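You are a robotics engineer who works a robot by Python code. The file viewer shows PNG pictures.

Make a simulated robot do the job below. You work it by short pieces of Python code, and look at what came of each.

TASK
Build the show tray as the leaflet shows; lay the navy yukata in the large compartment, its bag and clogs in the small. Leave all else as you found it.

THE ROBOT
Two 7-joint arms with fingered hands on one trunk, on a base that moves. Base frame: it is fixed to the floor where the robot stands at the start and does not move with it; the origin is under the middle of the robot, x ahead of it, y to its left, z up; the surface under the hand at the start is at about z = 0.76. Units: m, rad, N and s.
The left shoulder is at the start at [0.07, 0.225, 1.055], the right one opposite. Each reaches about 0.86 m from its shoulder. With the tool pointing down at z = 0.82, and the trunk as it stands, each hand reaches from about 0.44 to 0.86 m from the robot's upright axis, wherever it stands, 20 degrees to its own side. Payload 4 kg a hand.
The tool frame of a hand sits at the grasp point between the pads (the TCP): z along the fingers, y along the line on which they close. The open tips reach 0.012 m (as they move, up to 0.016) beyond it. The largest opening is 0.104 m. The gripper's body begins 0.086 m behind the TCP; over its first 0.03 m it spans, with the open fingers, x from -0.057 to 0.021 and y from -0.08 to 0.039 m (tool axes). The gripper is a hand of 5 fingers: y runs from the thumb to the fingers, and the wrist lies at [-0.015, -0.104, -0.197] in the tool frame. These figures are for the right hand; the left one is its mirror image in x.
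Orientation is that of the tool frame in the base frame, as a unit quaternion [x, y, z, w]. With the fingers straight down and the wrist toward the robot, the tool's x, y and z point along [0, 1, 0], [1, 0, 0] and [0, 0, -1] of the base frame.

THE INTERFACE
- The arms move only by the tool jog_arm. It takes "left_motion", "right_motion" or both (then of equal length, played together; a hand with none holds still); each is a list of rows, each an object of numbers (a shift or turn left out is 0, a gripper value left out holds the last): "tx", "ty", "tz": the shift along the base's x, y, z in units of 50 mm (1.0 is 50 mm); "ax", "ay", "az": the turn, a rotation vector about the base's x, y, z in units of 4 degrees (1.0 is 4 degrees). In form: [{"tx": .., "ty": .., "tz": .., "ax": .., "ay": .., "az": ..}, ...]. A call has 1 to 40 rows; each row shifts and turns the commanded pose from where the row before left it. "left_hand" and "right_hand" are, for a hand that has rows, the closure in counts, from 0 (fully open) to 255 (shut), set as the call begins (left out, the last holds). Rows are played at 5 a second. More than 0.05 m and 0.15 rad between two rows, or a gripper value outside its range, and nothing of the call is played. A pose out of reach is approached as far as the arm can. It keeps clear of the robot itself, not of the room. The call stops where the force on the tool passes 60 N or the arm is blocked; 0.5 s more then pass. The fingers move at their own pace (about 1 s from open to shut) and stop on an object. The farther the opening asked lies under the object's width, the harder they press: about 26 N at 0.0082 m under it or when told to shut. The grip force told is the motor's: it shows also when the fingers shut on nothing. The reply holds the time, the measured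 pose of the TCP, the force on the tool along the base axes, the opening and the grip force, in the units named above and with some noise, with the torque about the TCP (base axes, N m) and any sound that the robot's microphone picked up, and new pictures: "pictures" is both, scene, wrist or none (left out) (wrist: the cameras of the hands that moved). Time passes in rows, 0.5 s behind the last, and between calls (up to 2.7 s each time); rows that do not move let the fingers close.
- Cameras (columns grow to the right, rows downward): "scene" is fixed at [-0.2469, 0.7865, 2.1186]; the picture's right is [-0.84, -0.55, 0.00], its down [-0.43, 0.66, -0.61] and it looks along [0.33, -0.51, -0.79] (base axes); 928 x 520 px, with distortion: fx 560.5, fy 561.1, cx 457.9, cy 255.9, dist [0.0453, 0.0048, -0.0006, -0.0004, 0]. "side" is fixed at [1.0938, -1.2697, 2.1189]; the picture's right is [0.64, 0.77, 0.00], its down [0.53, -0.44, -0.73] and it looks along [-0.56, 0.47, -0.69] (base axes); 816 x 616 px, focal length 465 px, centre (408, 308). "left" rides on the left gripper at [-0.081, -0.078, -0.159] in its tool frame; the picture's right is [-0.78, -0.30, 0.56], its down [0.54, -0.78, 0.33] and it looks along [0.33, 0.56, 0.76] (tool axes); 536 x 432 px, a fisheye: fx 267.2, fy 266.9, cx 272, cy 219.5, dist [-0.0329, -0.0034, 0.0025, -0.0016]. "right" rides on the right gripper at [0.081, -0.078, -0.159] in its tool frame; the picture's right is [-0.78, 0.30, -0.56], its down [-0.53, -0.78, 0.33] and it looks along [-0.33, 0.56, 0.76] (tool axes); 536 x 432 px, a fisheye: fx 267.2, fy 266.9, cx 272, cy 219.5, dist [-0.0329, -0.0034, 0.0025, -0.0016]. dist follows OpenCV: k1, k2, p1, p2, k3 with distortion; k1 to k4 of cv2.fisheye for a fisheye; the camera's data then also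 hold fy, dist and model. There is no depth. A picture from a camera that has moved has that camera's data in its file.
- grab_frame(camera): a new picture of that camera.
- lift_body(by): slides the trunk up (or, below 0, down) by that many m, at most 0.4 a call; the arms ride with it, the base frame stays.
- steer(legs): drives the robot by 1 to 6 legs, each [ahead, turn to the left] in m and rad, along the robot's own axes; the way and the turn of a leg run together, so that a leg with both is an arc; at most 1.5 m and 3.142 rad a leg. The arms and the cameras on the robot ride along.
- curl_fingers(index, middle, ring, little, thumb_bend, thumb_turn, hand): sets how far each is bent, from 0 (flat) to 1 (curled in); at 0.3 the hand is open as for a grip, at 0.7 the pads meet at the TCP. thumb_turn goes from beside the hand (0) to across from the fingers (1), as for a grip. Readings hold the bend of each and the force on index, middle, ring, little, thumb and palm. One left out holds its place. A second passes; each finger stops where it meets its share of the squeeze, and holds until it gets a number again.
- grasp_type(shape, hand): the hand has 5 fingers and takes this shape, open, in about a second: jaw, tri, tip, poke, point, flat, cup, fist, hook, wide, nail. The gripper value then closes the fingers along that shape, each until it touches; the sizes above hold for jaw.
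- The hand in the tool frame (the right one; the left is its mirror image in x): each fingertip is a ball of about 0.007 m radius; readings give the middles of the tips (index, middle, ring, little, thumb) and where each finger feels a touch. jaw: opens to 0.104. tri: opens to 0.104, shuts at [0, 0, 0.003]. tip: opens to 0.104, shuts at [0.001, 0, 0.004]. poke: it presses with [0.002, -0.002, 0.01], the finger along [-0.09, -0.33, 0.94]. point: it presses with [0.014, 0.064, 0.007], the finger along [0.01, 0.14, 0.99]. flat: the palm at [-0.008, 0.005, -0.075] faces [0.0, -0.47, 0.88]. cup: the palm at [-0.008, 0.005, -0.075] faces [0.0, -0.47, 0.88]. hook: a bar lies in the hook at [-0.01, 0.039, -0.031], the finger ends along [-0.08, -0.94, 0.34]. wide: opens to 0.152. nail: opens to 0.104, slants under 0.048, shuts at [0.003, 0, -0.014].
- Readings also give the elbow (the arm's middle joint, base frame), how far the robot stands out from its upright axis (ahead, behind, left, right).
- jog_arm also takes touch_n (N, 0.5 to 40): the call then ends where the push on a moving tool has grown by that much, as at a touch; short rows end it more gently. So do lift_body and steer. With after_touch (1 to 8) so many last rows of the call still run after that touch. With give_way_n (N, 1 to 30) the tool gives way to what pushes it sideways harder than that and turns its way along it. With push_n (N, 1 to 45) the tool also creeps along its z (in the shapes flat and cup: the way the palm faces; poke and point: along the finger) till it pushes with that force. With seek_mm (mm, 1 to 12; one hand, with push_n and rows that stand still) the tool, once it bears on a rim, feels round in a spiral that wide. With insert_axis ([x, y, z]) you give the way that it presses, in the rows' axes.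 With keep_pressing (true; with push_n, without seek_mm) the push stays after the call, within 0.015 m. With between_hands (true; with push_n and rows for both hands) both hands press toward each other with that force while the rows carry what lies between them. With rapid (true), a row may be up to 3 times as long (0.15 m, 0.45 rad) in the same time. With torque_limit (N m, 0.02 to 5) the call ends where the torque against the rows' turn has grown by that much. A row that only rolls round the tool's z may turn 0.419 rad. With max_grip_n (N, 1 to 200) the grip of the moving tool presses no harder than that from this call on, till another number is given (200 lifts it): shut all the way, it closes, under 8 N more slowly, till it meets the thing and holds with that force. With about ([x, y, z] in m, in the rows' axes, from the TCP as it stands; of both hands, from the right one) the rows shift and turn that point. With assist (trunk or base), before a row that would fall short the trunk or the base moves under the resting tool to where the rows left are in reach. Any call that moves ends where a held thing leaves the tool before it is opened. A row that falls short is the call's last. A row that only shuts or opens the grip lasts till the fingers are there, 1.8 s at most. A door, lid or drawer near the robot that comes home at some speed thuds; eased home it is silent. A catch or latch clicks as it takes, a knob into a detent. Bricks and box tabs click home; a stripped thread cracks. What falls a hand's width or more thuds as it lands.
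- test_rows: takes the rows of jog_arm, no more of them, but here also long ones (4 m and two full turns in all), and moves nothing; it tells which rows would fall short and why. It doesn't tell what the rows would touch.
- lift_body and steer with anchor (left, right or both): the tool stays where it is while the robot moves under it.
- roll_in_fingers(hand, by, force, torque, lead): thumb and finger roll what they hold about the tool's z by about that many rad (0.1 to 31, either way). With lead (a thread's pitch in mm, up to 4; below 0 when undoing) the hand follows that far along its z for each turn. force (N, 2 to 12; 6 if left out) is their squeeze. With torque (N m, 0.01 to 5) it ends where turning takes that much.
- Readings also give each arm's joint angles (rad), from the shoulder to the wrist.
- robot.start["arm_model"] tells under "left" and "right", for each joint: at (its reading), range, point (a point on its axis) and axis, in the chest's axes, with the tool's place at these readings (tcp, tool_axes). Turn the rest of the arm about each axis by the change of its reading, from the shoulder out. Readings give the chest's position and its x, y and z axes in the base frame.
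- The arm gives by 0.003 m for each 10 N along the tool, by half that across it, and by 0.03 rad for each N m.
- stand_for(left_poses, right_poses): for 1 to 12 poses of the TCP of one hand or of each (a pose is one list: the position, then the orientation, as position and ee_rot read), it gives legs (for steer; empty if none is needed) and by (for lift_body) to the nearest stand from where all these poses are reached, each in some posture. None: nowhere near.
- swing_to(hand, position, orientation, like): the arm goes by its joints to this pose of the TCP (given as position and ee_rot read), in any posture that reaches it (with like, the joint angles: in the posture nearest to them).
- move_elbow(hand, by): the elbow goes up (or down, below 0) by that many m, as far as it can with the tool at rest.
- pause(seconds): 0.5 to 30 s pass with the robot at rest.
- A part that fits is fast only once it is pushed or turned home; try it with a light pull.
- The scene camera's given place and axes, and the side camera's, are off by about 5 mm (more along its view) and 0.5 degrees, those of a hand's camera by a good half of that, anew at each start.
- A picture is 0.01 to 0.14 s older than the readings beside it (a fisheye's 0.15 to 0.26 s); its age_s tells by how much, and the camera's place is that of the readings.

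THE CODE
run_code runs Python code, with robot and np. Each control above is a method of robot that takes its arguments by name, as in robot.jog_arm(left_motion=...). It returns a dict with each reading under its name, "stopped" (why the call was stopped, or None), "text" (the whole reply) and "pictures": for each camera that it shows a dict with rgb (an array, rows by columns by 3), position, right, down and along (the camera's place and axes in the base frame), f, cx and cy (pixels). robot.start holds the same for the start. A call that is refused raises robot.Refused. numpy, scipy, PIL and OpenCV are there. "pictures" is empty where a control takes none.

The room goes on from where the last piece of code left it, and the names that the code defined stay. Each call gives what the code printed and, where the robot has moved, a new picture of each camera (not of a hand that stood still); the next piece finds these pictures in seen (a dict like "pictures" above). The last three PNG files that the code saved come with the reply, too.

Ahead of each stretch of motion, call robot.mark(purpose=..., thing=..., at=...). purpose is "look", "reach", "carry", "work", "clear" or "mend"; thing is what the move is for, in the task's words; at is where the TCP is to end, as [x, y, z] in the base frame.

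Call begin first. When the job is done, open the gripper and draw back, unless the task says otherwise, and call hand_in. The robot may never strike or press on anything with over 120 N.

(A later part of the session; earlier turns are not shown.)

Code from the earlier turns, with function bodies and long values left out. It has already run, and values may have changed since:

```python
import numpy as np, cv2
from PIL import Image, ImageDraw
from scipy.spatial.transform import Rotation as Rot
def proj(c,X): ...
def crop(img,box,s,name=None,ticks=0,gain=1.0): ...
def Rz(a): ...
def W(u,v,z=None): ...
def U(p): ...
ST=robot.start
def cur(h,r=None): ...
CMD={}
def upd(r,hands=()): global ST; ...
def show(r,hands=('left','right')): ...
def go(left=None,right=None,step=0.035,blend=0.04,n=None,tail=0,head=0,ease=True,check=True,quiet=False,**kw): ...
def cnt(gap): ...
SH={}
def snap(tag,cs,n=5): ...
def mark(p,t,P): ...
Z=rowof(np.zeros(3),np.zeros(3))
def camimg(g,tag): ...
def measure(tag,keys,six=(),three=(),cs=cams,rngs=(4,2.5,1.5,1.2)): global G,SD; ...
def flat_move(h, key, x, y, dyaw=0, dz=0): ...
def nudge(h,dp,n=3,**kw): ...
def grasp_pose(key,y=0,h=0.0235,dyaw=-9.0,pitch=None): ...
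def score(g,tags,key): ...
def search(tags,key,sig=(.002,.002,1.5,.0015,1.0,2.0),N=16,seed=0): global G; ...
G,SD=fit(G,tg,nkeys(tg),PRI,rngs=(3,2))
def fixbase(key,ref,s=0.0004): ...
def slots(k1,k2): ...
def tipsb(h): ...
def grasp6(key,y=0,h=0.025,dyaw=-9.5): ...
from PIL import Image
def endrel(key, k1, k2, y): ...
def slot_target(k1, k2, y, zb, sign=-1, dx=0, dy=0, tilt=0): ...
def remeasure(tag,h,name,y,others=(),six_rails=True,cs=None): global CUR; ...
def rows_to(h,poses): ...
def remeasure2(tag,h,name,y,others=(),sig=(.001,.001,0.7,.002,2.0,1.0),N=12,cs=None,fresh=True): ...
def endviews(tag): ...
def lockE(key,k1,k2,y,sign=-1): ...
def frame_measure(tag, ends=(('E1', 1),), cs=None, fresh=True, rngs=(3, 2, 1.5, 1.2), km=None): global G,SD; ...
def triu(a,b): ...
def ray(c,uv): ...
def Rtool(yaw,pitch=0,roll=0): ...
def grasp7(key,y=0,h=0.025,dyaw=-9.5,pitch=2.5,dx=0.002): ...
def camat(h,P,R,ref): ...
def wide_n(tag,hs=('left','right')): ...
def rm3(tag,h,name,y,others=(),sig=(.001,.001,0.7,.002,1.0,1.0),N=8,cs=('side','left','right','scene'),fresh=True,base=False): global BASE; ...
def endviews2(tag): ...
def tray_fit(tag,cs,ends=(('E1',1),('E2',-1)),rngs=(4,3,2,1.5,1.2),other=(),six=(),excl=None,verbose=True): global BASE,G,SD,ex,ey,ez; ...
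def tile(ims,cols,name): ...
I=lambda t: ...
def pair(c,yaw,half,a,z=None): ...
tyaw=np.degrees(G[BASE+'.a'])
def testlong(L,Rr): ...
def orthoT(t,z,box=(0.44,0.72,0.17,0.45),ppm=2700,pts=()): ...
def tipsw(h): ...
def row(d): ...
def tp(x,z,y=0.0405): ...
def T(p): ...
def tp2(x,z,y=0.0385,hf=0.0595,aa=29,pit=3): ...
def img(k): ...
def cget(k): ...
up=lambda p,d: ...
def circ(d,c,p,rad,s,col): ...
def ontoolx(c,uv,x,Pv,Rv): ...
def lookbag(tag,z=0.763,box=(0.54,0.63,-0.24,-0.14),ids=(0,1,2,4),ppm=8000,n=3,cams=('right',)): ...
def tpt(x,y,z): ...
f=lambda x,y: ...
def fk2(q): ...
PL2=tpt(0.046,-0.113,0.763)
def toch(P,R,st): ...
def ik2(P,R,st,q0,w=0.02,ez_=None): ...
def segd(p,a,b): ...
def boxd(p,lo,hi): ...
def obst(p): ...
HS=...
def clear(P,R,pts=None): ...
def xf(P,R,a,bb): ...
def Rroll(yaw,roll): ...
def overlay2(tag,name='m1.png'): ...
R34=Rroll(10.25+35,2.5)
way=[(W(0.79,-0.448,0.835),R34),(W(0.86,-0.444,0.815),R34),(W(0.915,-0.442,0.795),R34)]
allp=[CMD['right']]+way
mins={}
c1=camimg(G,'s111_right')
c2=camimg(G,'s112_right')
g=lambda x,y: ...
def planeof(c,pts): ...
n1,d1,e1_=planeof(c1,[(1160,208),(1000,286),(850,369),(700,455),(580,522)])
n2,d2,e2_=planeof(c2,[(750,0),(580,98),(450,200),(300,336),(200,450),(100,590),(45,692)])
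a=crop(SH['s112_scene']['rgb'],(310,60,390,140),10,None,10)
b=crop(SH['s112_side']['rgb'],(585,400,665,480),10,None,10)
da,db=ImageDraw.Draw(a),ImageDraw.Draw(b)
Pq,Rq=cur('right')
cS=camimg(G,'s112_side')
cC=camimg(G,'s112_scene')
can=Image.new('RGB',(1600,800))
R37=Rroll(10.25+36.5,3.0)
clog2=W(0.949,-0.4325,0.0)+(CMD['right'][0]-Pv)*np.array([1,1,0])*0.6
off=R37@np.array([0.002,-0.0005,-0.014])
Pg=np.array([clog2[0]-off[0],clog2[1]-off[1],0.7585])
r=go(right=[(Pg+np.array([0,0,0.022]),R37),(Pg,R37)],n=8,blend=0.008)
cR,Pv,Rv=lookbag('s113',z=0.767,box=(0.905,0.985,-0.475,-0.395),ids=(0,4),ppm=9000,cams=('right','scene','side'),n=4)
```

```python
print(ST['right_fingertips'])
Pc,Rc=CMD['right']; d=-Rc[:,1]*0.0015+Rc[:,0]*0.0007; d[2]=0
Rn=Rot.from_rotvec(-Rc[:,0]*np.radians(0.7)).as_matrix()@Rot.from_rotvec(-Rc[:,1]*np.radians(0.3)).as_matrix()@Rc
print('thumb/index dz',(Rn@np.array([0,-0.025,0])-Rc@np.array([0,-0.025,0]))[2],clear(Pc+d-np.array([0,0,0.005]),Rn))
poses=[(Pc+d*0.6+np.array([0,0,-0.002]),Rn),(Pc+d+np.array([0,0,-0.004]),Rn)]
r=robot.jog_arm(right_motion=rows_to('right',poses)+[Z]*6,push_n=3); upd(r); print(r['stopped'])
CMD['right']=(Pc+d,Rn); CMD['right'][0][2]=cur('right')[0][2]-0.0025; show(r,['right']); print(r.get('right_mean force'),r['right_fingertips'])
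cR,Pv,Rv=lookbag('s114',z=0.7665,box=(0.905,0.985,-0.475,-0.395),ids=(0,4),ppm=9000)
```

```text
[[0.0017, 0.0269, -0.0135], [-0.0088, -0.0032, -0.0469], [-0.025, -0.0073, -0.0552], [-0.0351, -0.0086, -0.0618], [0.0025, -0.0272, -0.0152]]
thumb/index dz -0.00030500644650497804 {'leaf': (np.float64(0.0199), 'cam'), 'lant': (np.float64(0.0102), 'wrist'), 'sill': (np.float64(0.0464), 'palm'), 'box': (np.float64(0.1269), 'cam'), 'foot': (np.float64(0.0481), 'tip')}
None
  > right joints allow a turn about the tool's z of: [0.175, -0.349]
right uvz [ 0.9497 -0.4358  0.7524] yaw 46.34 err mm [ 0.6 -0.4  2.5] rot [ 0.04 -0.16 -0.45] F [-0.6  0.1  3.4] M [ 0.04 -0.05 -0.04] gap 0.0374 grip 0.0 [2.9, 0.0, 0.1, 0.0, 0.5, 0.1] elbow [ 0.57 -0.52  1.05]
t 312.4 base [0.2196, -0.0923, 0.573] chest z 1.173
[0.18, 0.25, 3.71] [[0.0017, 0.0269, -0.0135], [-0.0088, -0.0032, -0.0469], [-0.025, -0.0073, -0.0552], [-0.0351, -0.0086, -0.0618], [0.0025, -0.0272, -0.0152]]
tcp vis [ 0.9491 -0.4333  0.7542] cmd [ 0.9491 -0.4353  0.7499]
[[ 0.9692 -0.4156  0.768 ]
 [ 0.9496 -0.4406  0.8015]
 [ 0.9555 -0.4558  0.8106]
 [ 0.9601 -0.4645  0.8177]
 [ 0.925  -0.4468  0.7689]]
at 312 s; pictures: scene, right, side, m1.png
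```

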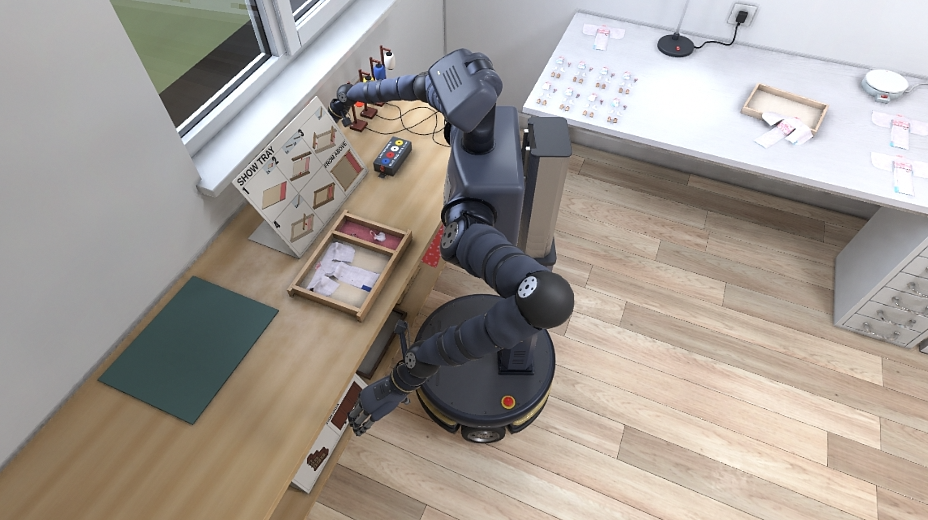

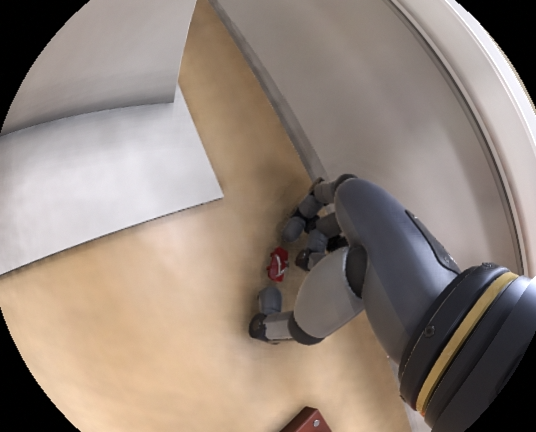

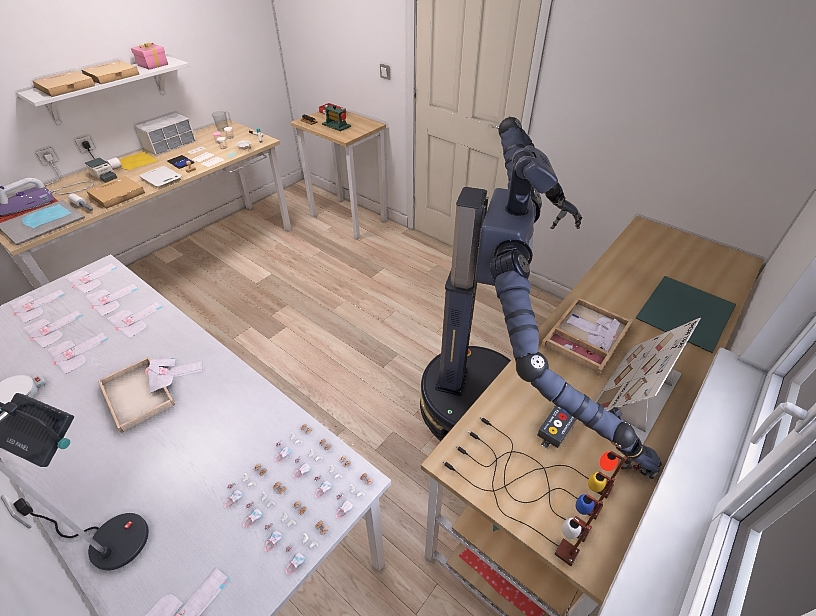

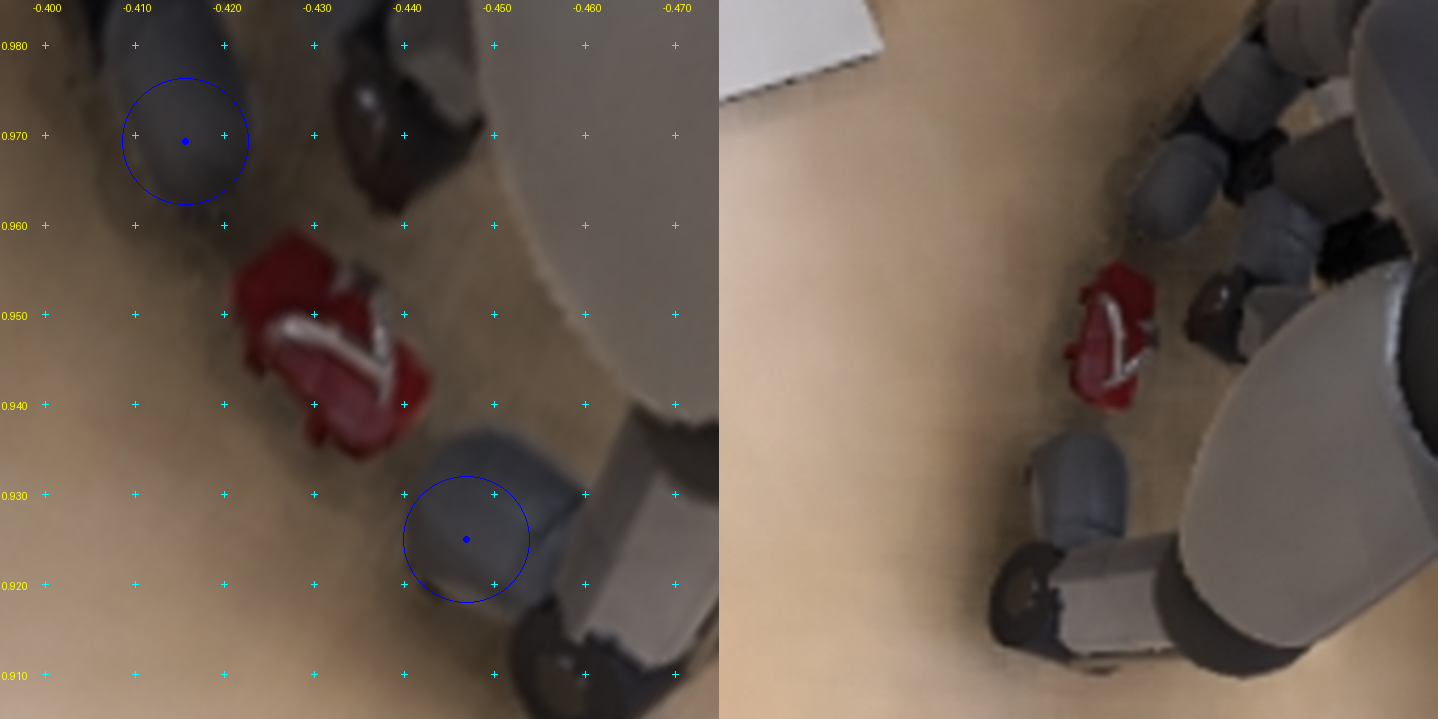

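```python
r=robot.jog_arm(right_motion=[Z]*4,right_hand=255,max_grip_n=5,push_n=3); upd(r); print(r['stopped']); show(r,['right']); print(r.get('right_mean force'),r['right_fingertips'])
CMD['right'][0][2]=cur('right')[0][2]-0.0025
if r['right_finger forces'][0]>2 and r['right_finger forces'][4]>2 and 0.016<r['right_finger_gap']<0.026:
    Pc,Rc=CMD['right']; mark('carry','second clog',PL2)
    poses=[(Pc+np.array([0,0,z]),Rc) for z in (0.005,0.013,0.021)]
    r=robot.jog_arm(right_motion=rows_to('right',poses)); CMD['right']=poses[-1]; upd(r); show(r,['right'])
cR,Pv,Rv=lookbag('s115',z=0.785,box=(0.905,0.985,-0.475,-0.395),ids=(0,4),ppm=9000)
```

```text
None
  > right joints allow a turn about the tool's z of: [0.175, -0.349]
right uvz [ 0.9506 -0.4351  0.7528] yaw 46.44 err mm [1.5 0.2 2.9] rot [ 0.   -0.   -0.35] F [-0.8 -1.4  2.6] M [ 0.02 -0.01  0.01] gap 0.0214 grip 4.6 [6.1, 0.0, 0.0, 0.1, 5.6, 0.0] elbow [ 0.57 -0.52  1.05]
t 313.8 base [0.2196, -0.0923, 0.573] chest z 1.173
[0.03, 0.23, 2.8] [[0.003, 0.017, -0.015], [-0.0092, -0.0037, -0.0516], [-0.0251, -0.0071, -0.0585], [-0.0367, -0.0077, -0.0657], [0.0025, -0.0183, -0.0153]]
  > right joints allow a turn about the tool's z of: [0.175, -0.524]
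right uvz [ 0.9496 -0.4341  0.772 ] yaw 46.44 err mm [0.5 1.2 0.7] rot [-0.1   0.06 -0.35] F [ 0.2  0.7 -0.7] M [ 0.03 -0.03  0.01] gap 0.0198 grip 5.4 [3.9, 0.1, 0.0, 0.1, 8.0, 0.0] elbow [ 0.57 -0.53  1.06]
t 314.8 base [0.2196, -0.0922, 0.573] chest z 1.173
tcp vis [ 0.9492 -0.4339  0.773 ] cmd [ 0.9491 -0.4353  0.7713]
[[ 0.9595 -0.4213  0.7874]
 [ 0.9504 -0.4406  0.8306]
 [ 0.9566 -0.4553  0.8373]
 [ 0.9627 -0.4641  0.8438]
 [ 0.9327 -0.4426  0.7875]]
at 315 s; pictures: scene, right, side, m1.png
```

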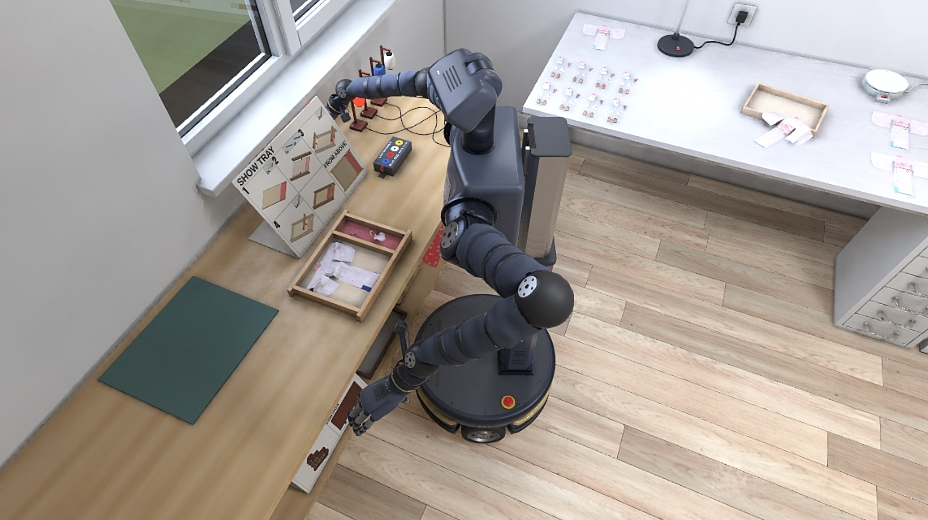

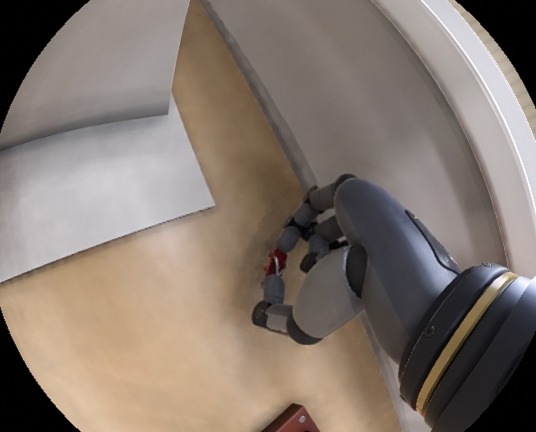

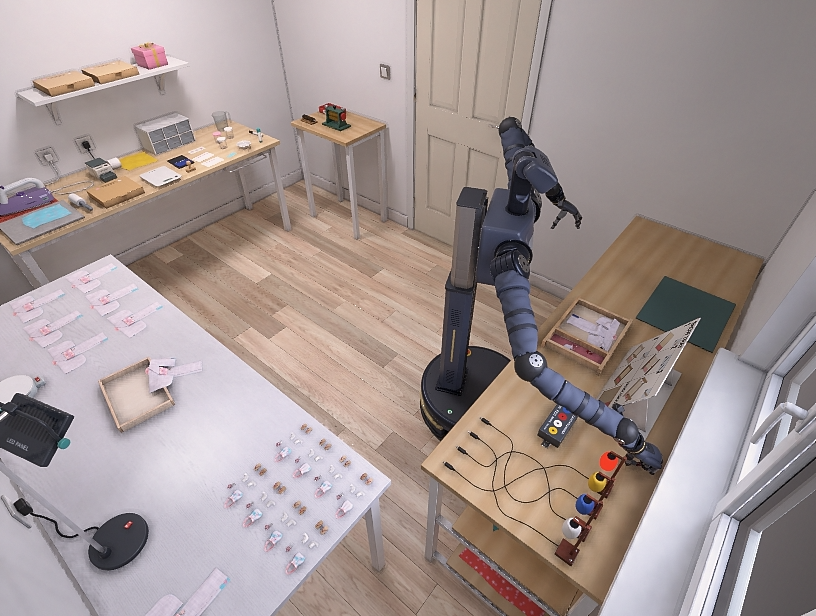

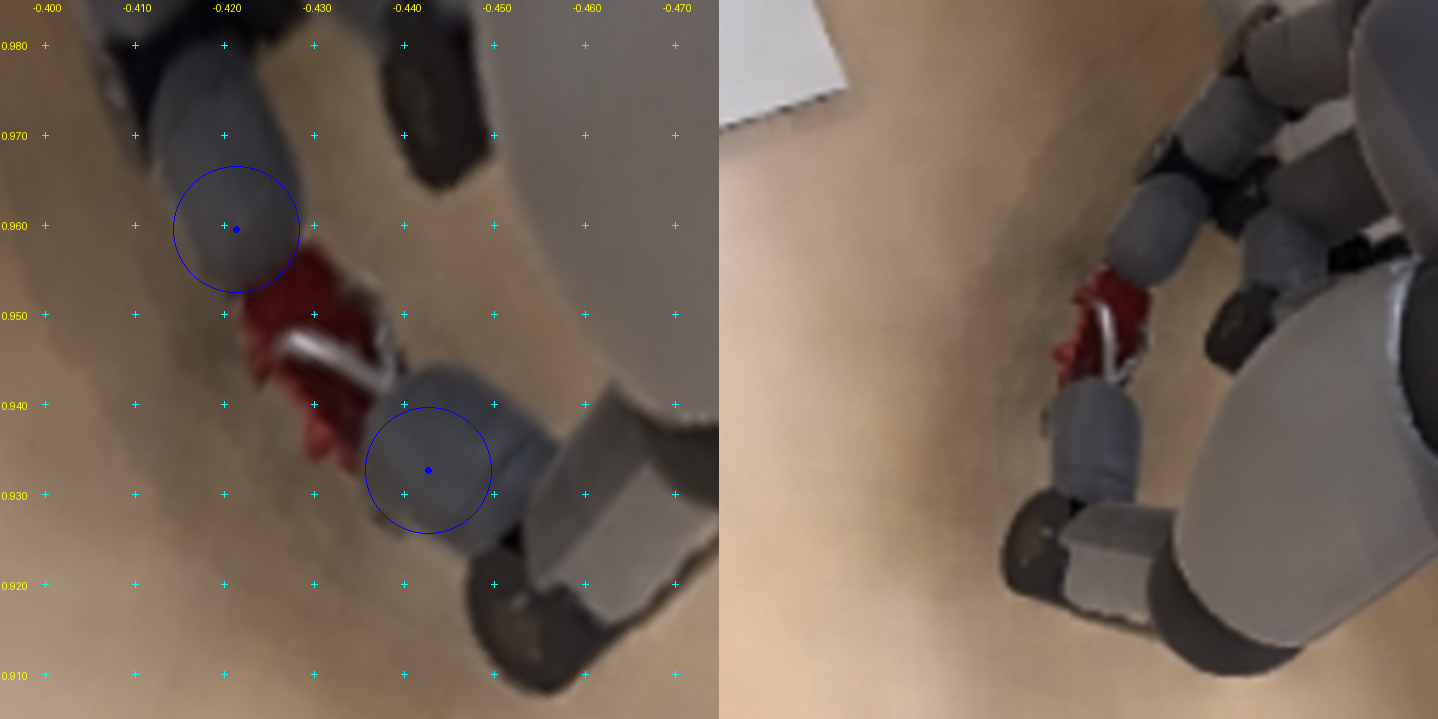

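```python
Pc,Rc=CMD['right']
def yawed(R,deg): return Rz(np.radians(deg))@R
dy=tyaw-(10.25+36.5)
Rp2=yawed(Rc,dy); H2=W(0.636,-0.1075,0.801)
way=[(W(0.915,-0.44,0.795),Rc),(W(0.86,-0.444,0.815),Rc),(W(0.78,-0.449,0.835),Rc),(W(0.69,-0.44,0.838),yawed(Rc,dy*0.2)),(W(0.645,-0.32,0.83),yawed(Rc,dy*0.6)),(W(0.636,-0.1075,0.812),Rp2),(H2,Rp2)]
allp=[CMD['right']]+way; mins={}
for (A_,Ra),(B_,Rb_) in zip(allp[:-1],allp[1:]):
    for t in np.linspace(0,1,8):
        Rm=Rot.from_rotvec(Rot.from_matrix(Rb_@Ra.T).as_rotvec()*t).as_matrix()@Ra
        for k,v in clear(A_+(B_-A_)*t,Rm).items():
            if k not in mins or v[0]<mins[k][0]: mins[k]=(float(v[0]),v[1],U(A_+(B_-A_)*t).round(2))
print(mins)
tt=robot.test_rows(right_motion=rows_to('right',way+[(H2-np.array([0,0,0.04]),Rp2)]))['text']; print(tt[:200])
if tt.startswith('every row') and min(v[0] for v in mins.values())>0.014:
    mark('carry','second clog',H2-np.array([0,0,0.038]))
    r=go(right=way,step=0.028,blend=0.02)
    print(r['right_joint angles'],U(np.array(r['right_elbow'])))
    cR,Pv,Rv=lookbag('s116',z=0.776,box=(0.53,0.71,-0.16,-0.05),ids=(0,4),ppm=4500,cams=('right','scene','side'))
```

```text
{'leaf': (0.0217, 'cam', array([ 0.95, -0.44,  0.77])), 'lant': (0.0155, 'wrist', array([ 0.95, -0.44,  0.77])), 'sill': (0.0342, 'palm', array([ 0.95, -0.44,  0.77])), 'box': (0.0389, 'tip', array([ 0.66, -0.35,  0.83])), 'foot': (0.0513, 'tip', array([ 0.94, -0.44,  0.78]))}
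every row is in reach
right fingertips at the last pose, as now bent (base frame): [[0.66, 0.015, 0.776], [0.643, 0.002, 0.82], [0.643, -0.014, 0.827], [0.645, -0.025, 0.833], [0.627, 0.008, 0.777]]
  > right joints allow a turn about the tool's z of: [1.047, -1.571]
right uvz [ 0.6353 -0.1039  0.8003] yaw 11.30 err mm [-0.7  3.6 -0.7] rot [ 0.24  0.27 -0.04] F [-1.2 -0.7  0. ] M [0.   0.01 0.01] gap 0.0196 grip 5.2 [6.7, 0.0, 0.0, 0.0, 8.7, 0.0] elbow [ 0.64 -0.4   1.04]
t 320.5 base [0.2195, -0.0923, 0.573] chest z 1.1716
[1.056, 0.679, -1.686, 2.225, 0.398, -1.777, 1.918] [ 0.6424 -0.4     1.0354]
tcp vis [ 0.6369 -0.1041  0.8023] cmd [ 0.636  -0.1075  0.801 ]
[[ 0.6526 -0.0997  0.8167]
 [ 0.6341 -0.1105  0.8599]
 [ 0.6307 -0.1261  0.8666]
 [ 0.6307 -0.1368  0.873 ]
 [ 0.6184 -0.1018  0.8169]]
at 320 s; pictures: scene, right, side, m1.png
```

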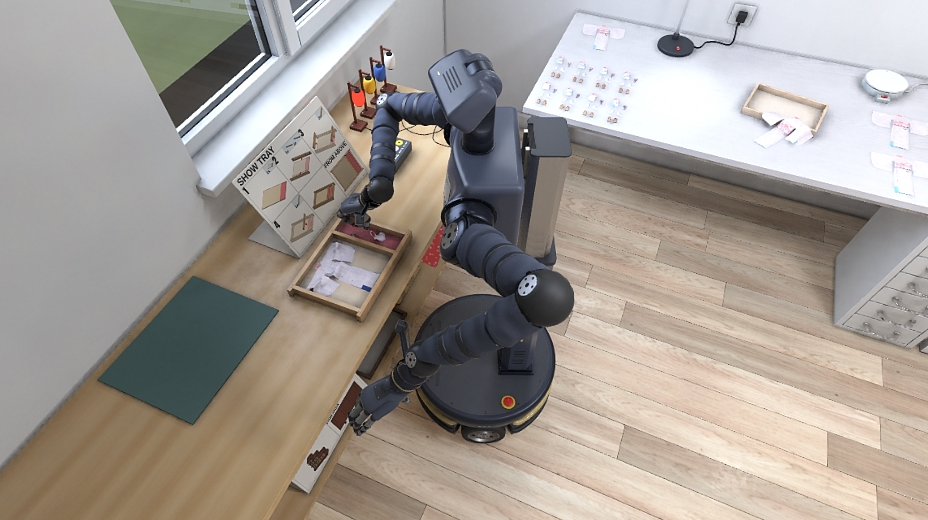

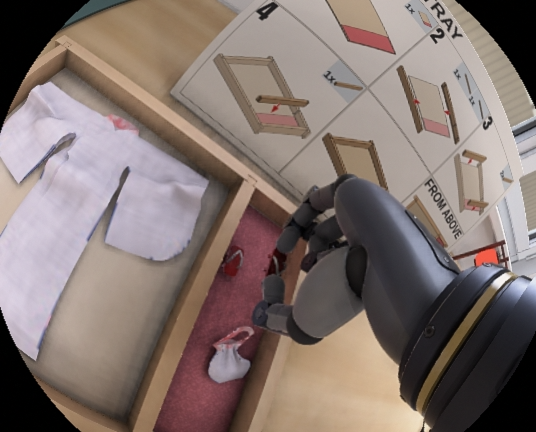

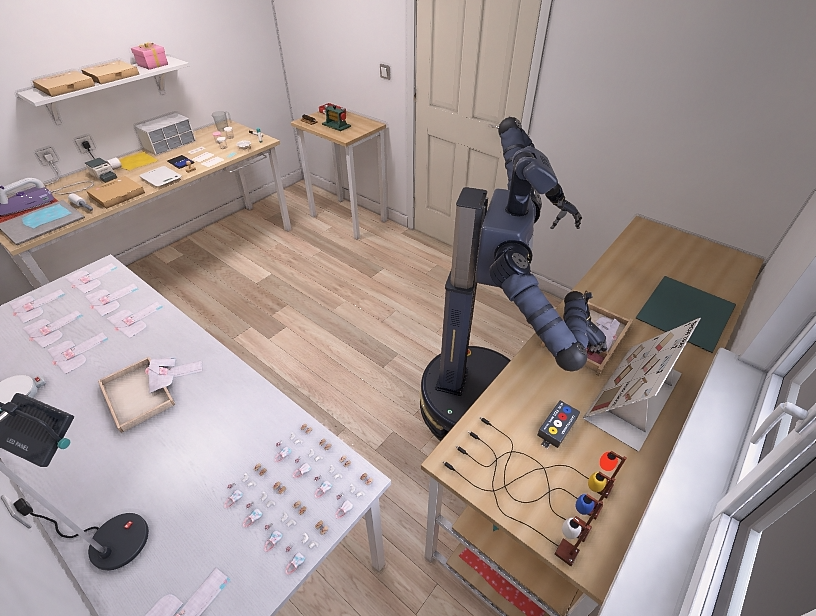

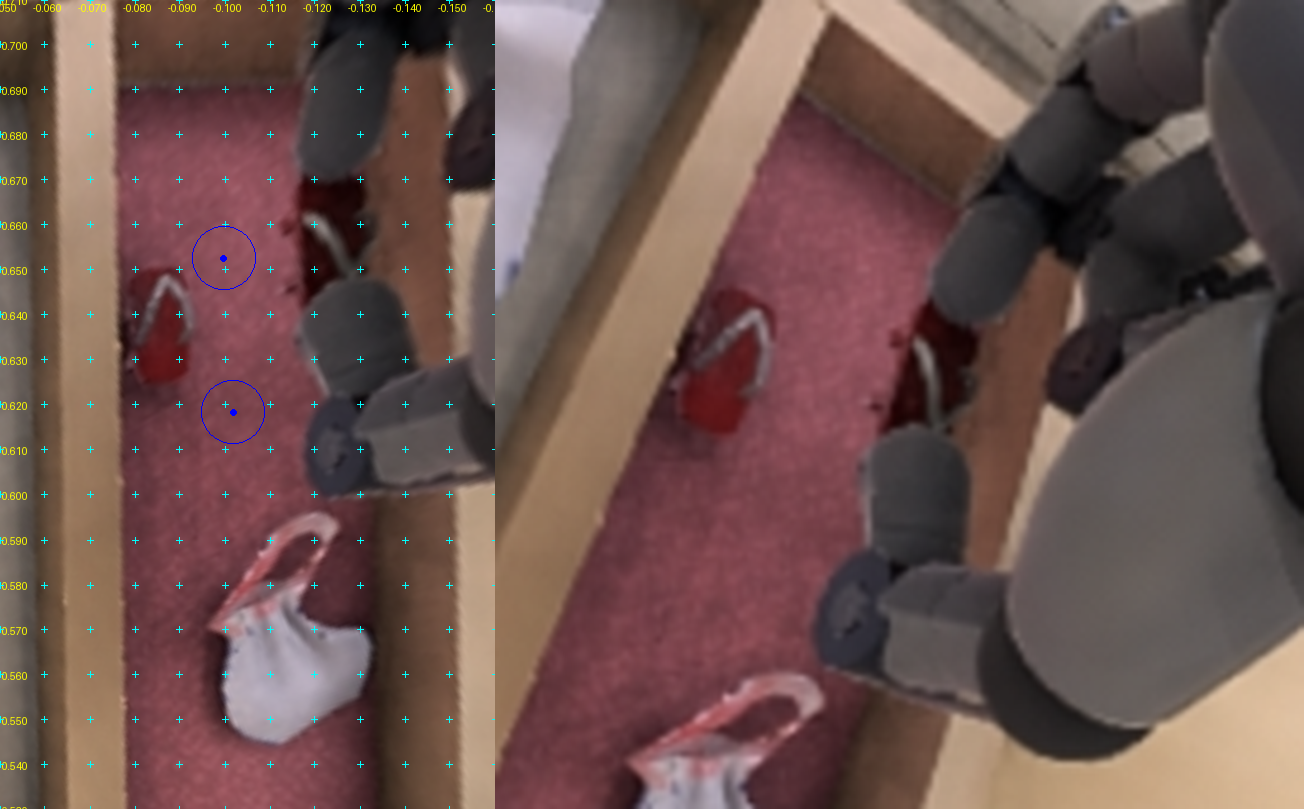

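```python
import inspect
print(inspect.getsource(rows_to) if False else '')
print('CMD', U(CMD['right'][0]))
print('cur', U(cur('right')[0]))
snap('s117',['right','side','scene'],1)
lookbag('s117', z=0.776, box=(0.53,0.71,-0.16,-0.05), ppm=4500)
```

```text
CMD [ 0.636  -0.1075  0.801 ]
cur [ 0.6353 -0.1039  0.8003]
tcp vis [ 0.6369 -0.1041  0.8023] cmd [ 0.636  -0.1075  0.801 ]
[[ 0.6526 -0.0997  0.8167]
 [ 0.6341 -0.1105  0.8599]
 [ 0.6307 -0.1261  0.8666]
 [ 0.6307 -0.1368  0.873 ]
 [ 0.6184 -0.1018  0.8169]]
at 320 s; pictures: m1.png
```

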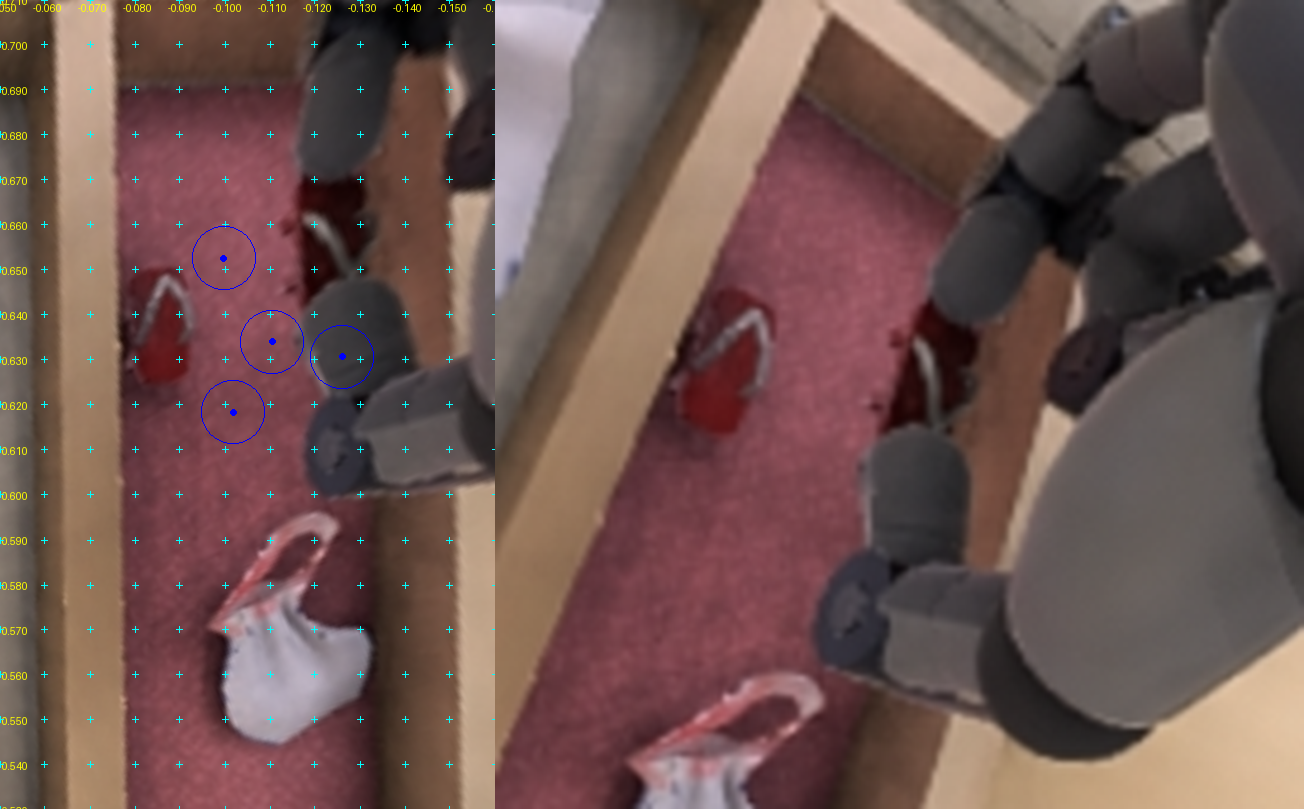

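```python
vv=-0.1125
mark('carry','clog 2 into the small compartment',W(0.636,vv,0.764))
zs=[0.794,0.786,0.778,0.772,0.768,0.765,0.763,0.761,0.759]
vs=[-0.110,vv,vv,vv,vv,vv,vv,vv,vv]
poses=[(W(0.636,v_,z_),Rp2) for z_,v_ in zip(zs,vs)]
rws=rows_to('right',poses)
print(len(rws))
r=robot.jog_arm(right_motion=rws,touch_n=1.8)
upd(r,['right'])
show(r,['right'])
print(r['stopped'])
print(U(cur('right')[0]), U(CMD['right'][0]))
snap('s118',['right','side','scene'],1)
lookbag('s118', z=0.776, box=(0.53,0.71,-0.16,-0.05), ppm=4500)
```

```text
9
STOPPED: stopped in row 8 (right hand): the force on the tool changed by as much as was asked; the commanded pose now lies on the row's line, as far along as the tool got
  > right joints allow a turn about the tool's z of: [1.047, -1.571]
  > stopped in row 8 (right hand): the force on the tool changed by as much as was asked; the commanded pose now lies on the row's line, as far along as the tool got
right uvz [ 0.636  -0.1117  0.7665] yaw 11.30 err mm [0. 0. 0.] rot [0. 0. 0.] F [0.3 0.2 0.8] M [ 0.04 -0.02 -0.02] gap 0.0173 grip 5.1 [9.0, 0.0, 0.0, 0.0, 10.6, 0.0] elbow [ 0.63 -0.41  1.02]
t 322.9 base [0.2196, -0.0922, 0.573] chest z 1.1716
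stopped in row 8 (right hand): the force on the tool changed by as much as was asked; the commanded pose now lies on the row's line, as far along as the tool got
[ 0.636  -0.1117  0.7665] [ 0.636  -0.1117  0.7665]
tcp vis [ 0.637  -0.1101  0.7681] cmd [ 0.636  -0.1117  0.7665]
[[ 0.6525 -0.1061  0.7808]
 [ 0.6342 -0.1166  0.8257]
 [ 0.6319 -0.1322  0.8335]
 [ 0.6308 -0.1429  0.8387]
 [ 0.6185 -0.1078  0.7826]]
at 323 s; pictures: scene, right, side, m1.png
```

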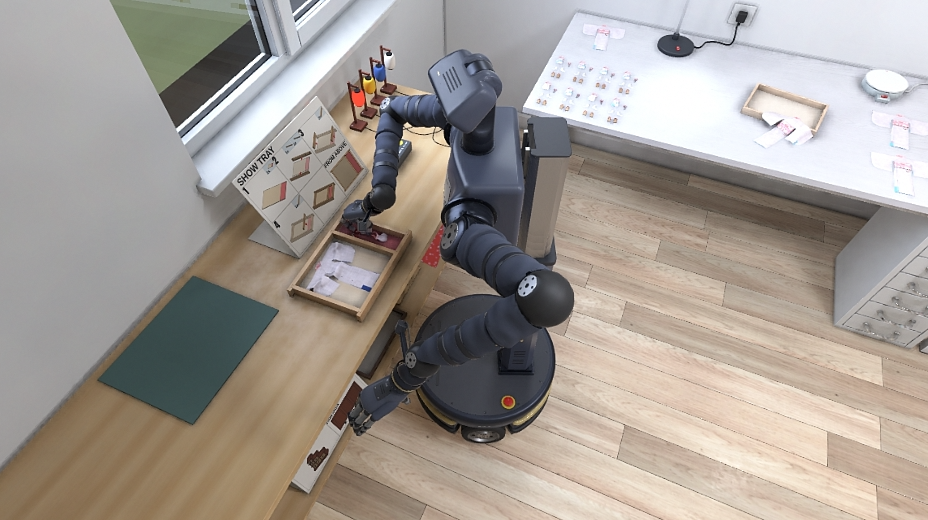

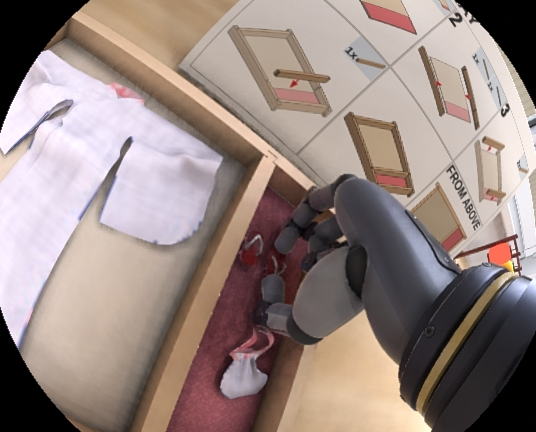

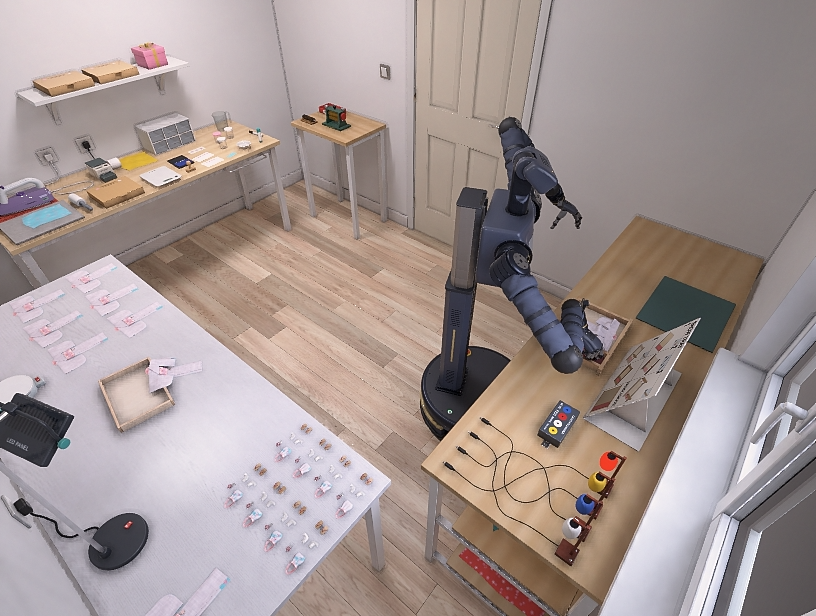

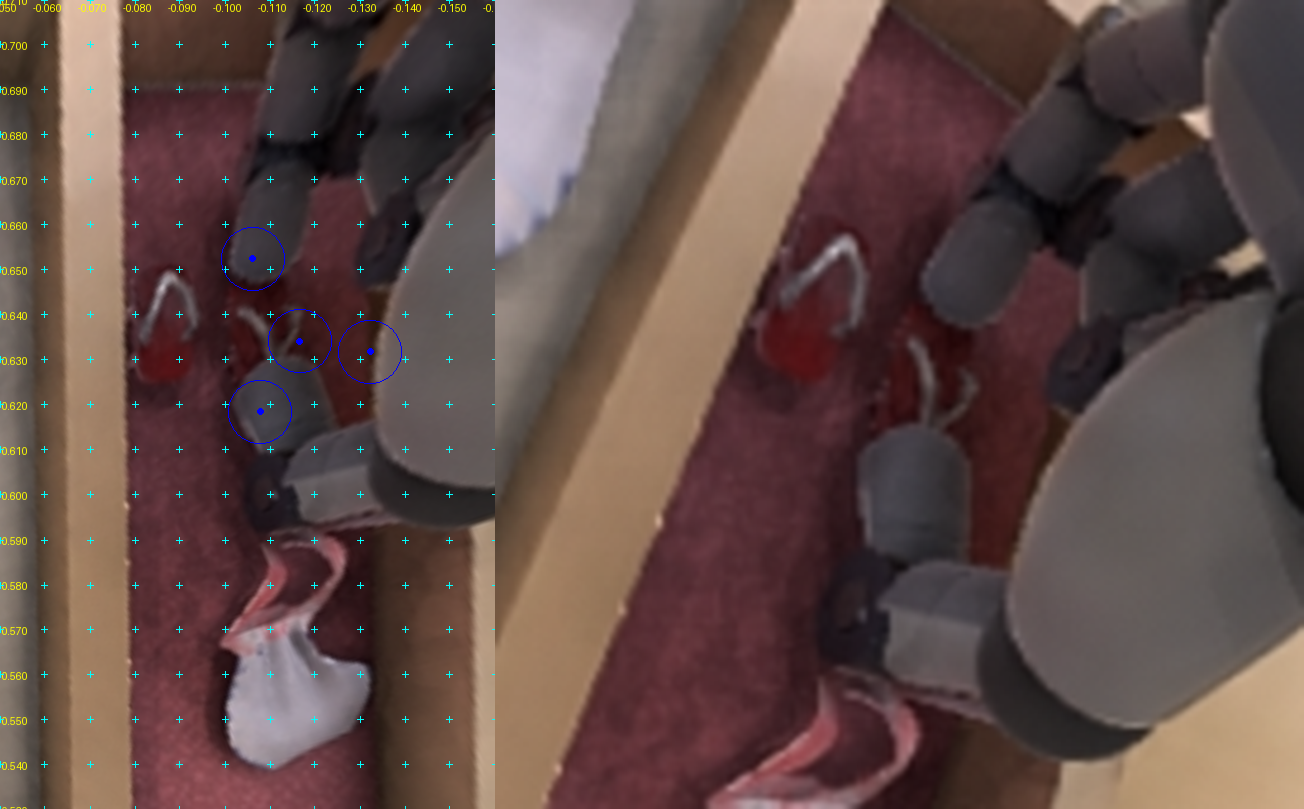

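```python
P0,R0=CMD['right']
mark('clear','clog 2',P0+np.array([0,0,0.06]))
rws=[dict(Z),dict(Z)] if isinstance(Z,dict) else None
print(Z)
poses=[(P0+np.array([0,0,dz]),R0) for dz in (0.006,0.018,0.038,0.06)]
rws=rws+rows_to('right',poses)
r=robot.jog_arm(right_motion=rws,right_hand=cnt(0.033))
upd(r,['right'])
show(r,['right'])
snap('s119',['right','side','scene'],1)
lookbag('s119', z=0.776, box=(0.53,0.71,-0.16,-0.05), ppm=4500)
```

```text
{'tx': 0.0, 'ty': 0.0, 'tz': 0.0, 'ax': 0.0, 'ay': 0.0, 'az': 0.0}
  > right joints allow a turn about the tool's z of: [1.047, -4.887]
right uvz [ 0.6369 -0.1121  0.8266] yaw 11.29 err mm [0. 0. 0.] rot [0. 0. 0.] F [-0.3 -0.2  0.7] M [ 0.02 -0.02  0.02] gap 0.0331 grip 0.0 [0.0, 0.0, 0.1, 0.1, 0.1, 0.0] elbow [ 0.64 -0.41  1.05]
t 325.3 base [0.2196, -0.0922, 0.573] chest z 1.1692
tcp vis [ 0.6379 -0.1112  0.8276] cmd [ 0.6369 -0.1121  0.8266]
[[ 0.6622 -0.1088  0.8425]
 [ 0.6338 -0.1179  0.8747]
 [ 0.6307 -0.1335  0.8839]
 [ 0.6307 -0.1437  0.8916]
 [ 0.6124 -0.1089  0.8426]]
at 325 s; pictures: scene, right, side, m1.png
```

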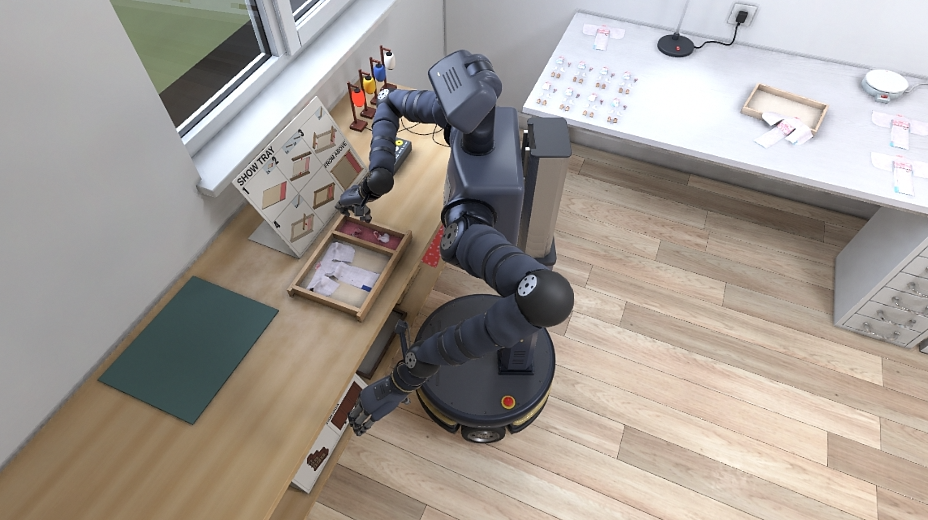

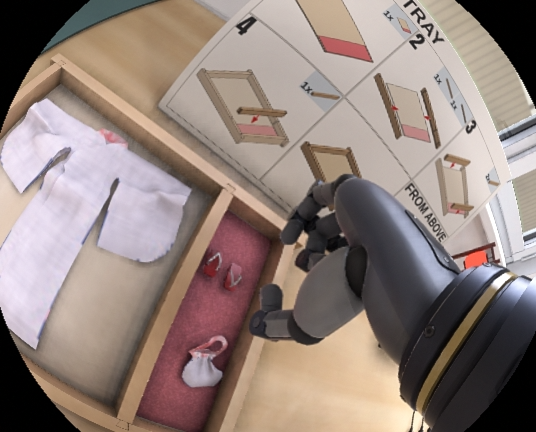

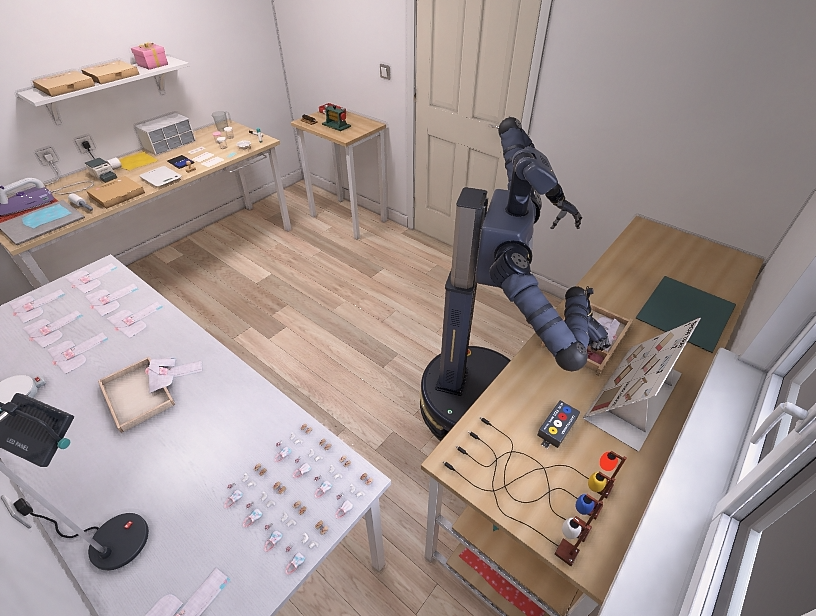

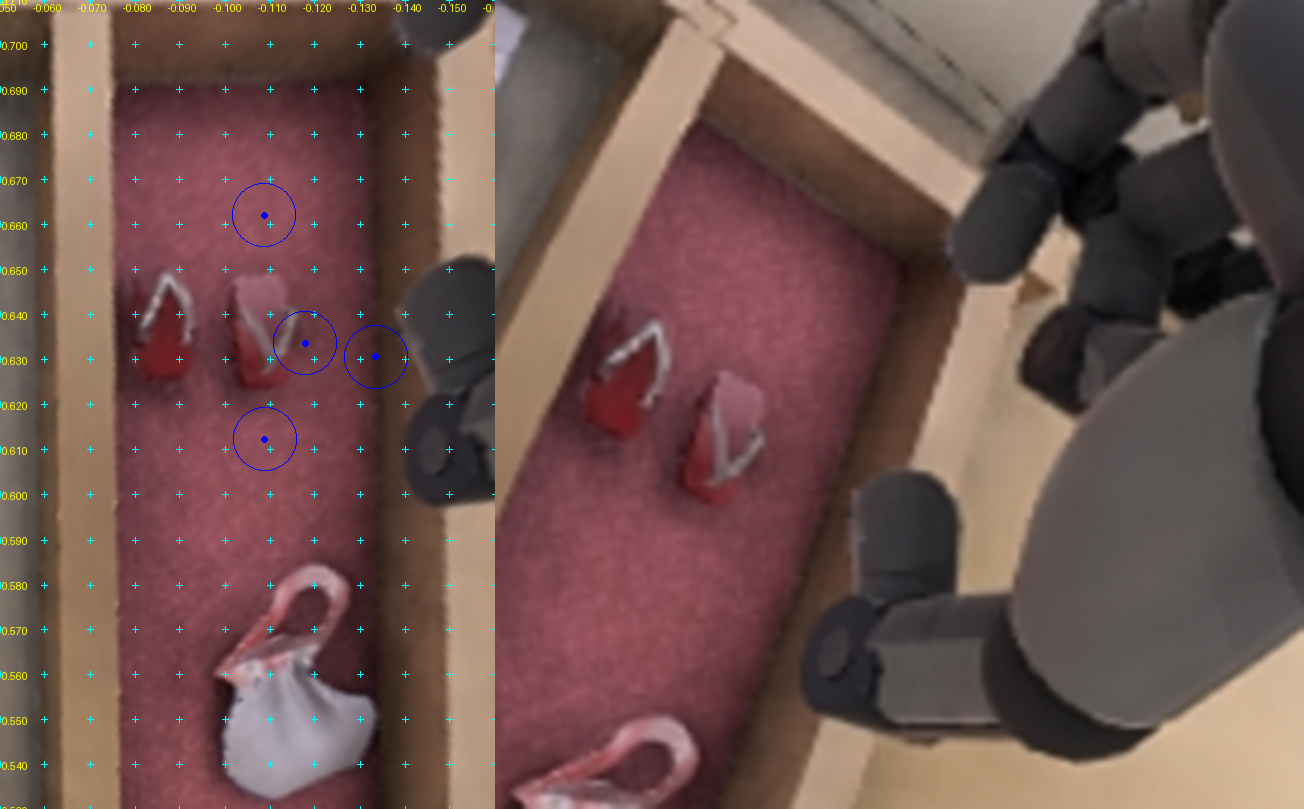

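```python
from PIL import Image
st=robot.start['pictures']
print(st.keys())
a=st['scene']['rgb']; b=seen['scene']['rgb']
def up(x,box,s): 
    im=Image.fromarray(x).crop(box); return im.resize((im.width*s,im.height*s),Image.LANCZOS)
A=up(a,(80,30,470,500),2);B=up(b,(80,30,470,500),2)
m=Image.new('RGB',(A.width*2,A.height));m.paste(A,(0,0));m.paste(B,(A.width,0));m.save('m1.png')
a=st['side']['rgb']; b=seen['side']['rgb']
A=up(a,(410,200,780,616),2);B=up(b,(410,200,780,616),2)
m=Image.new('RGB',(A.width*2,A.height));m.paste(A,(0,0));m.paste(B,(A.width,0));m.save('m2.png')
up(seen['right']['rgb'],(0,0,536,432),3).save('m3.png')
```

```text
dict_keys(['scene', 'right', 'left', 'side'])
at 325 s; pictures: m1.png, m2.png, m3.png
```

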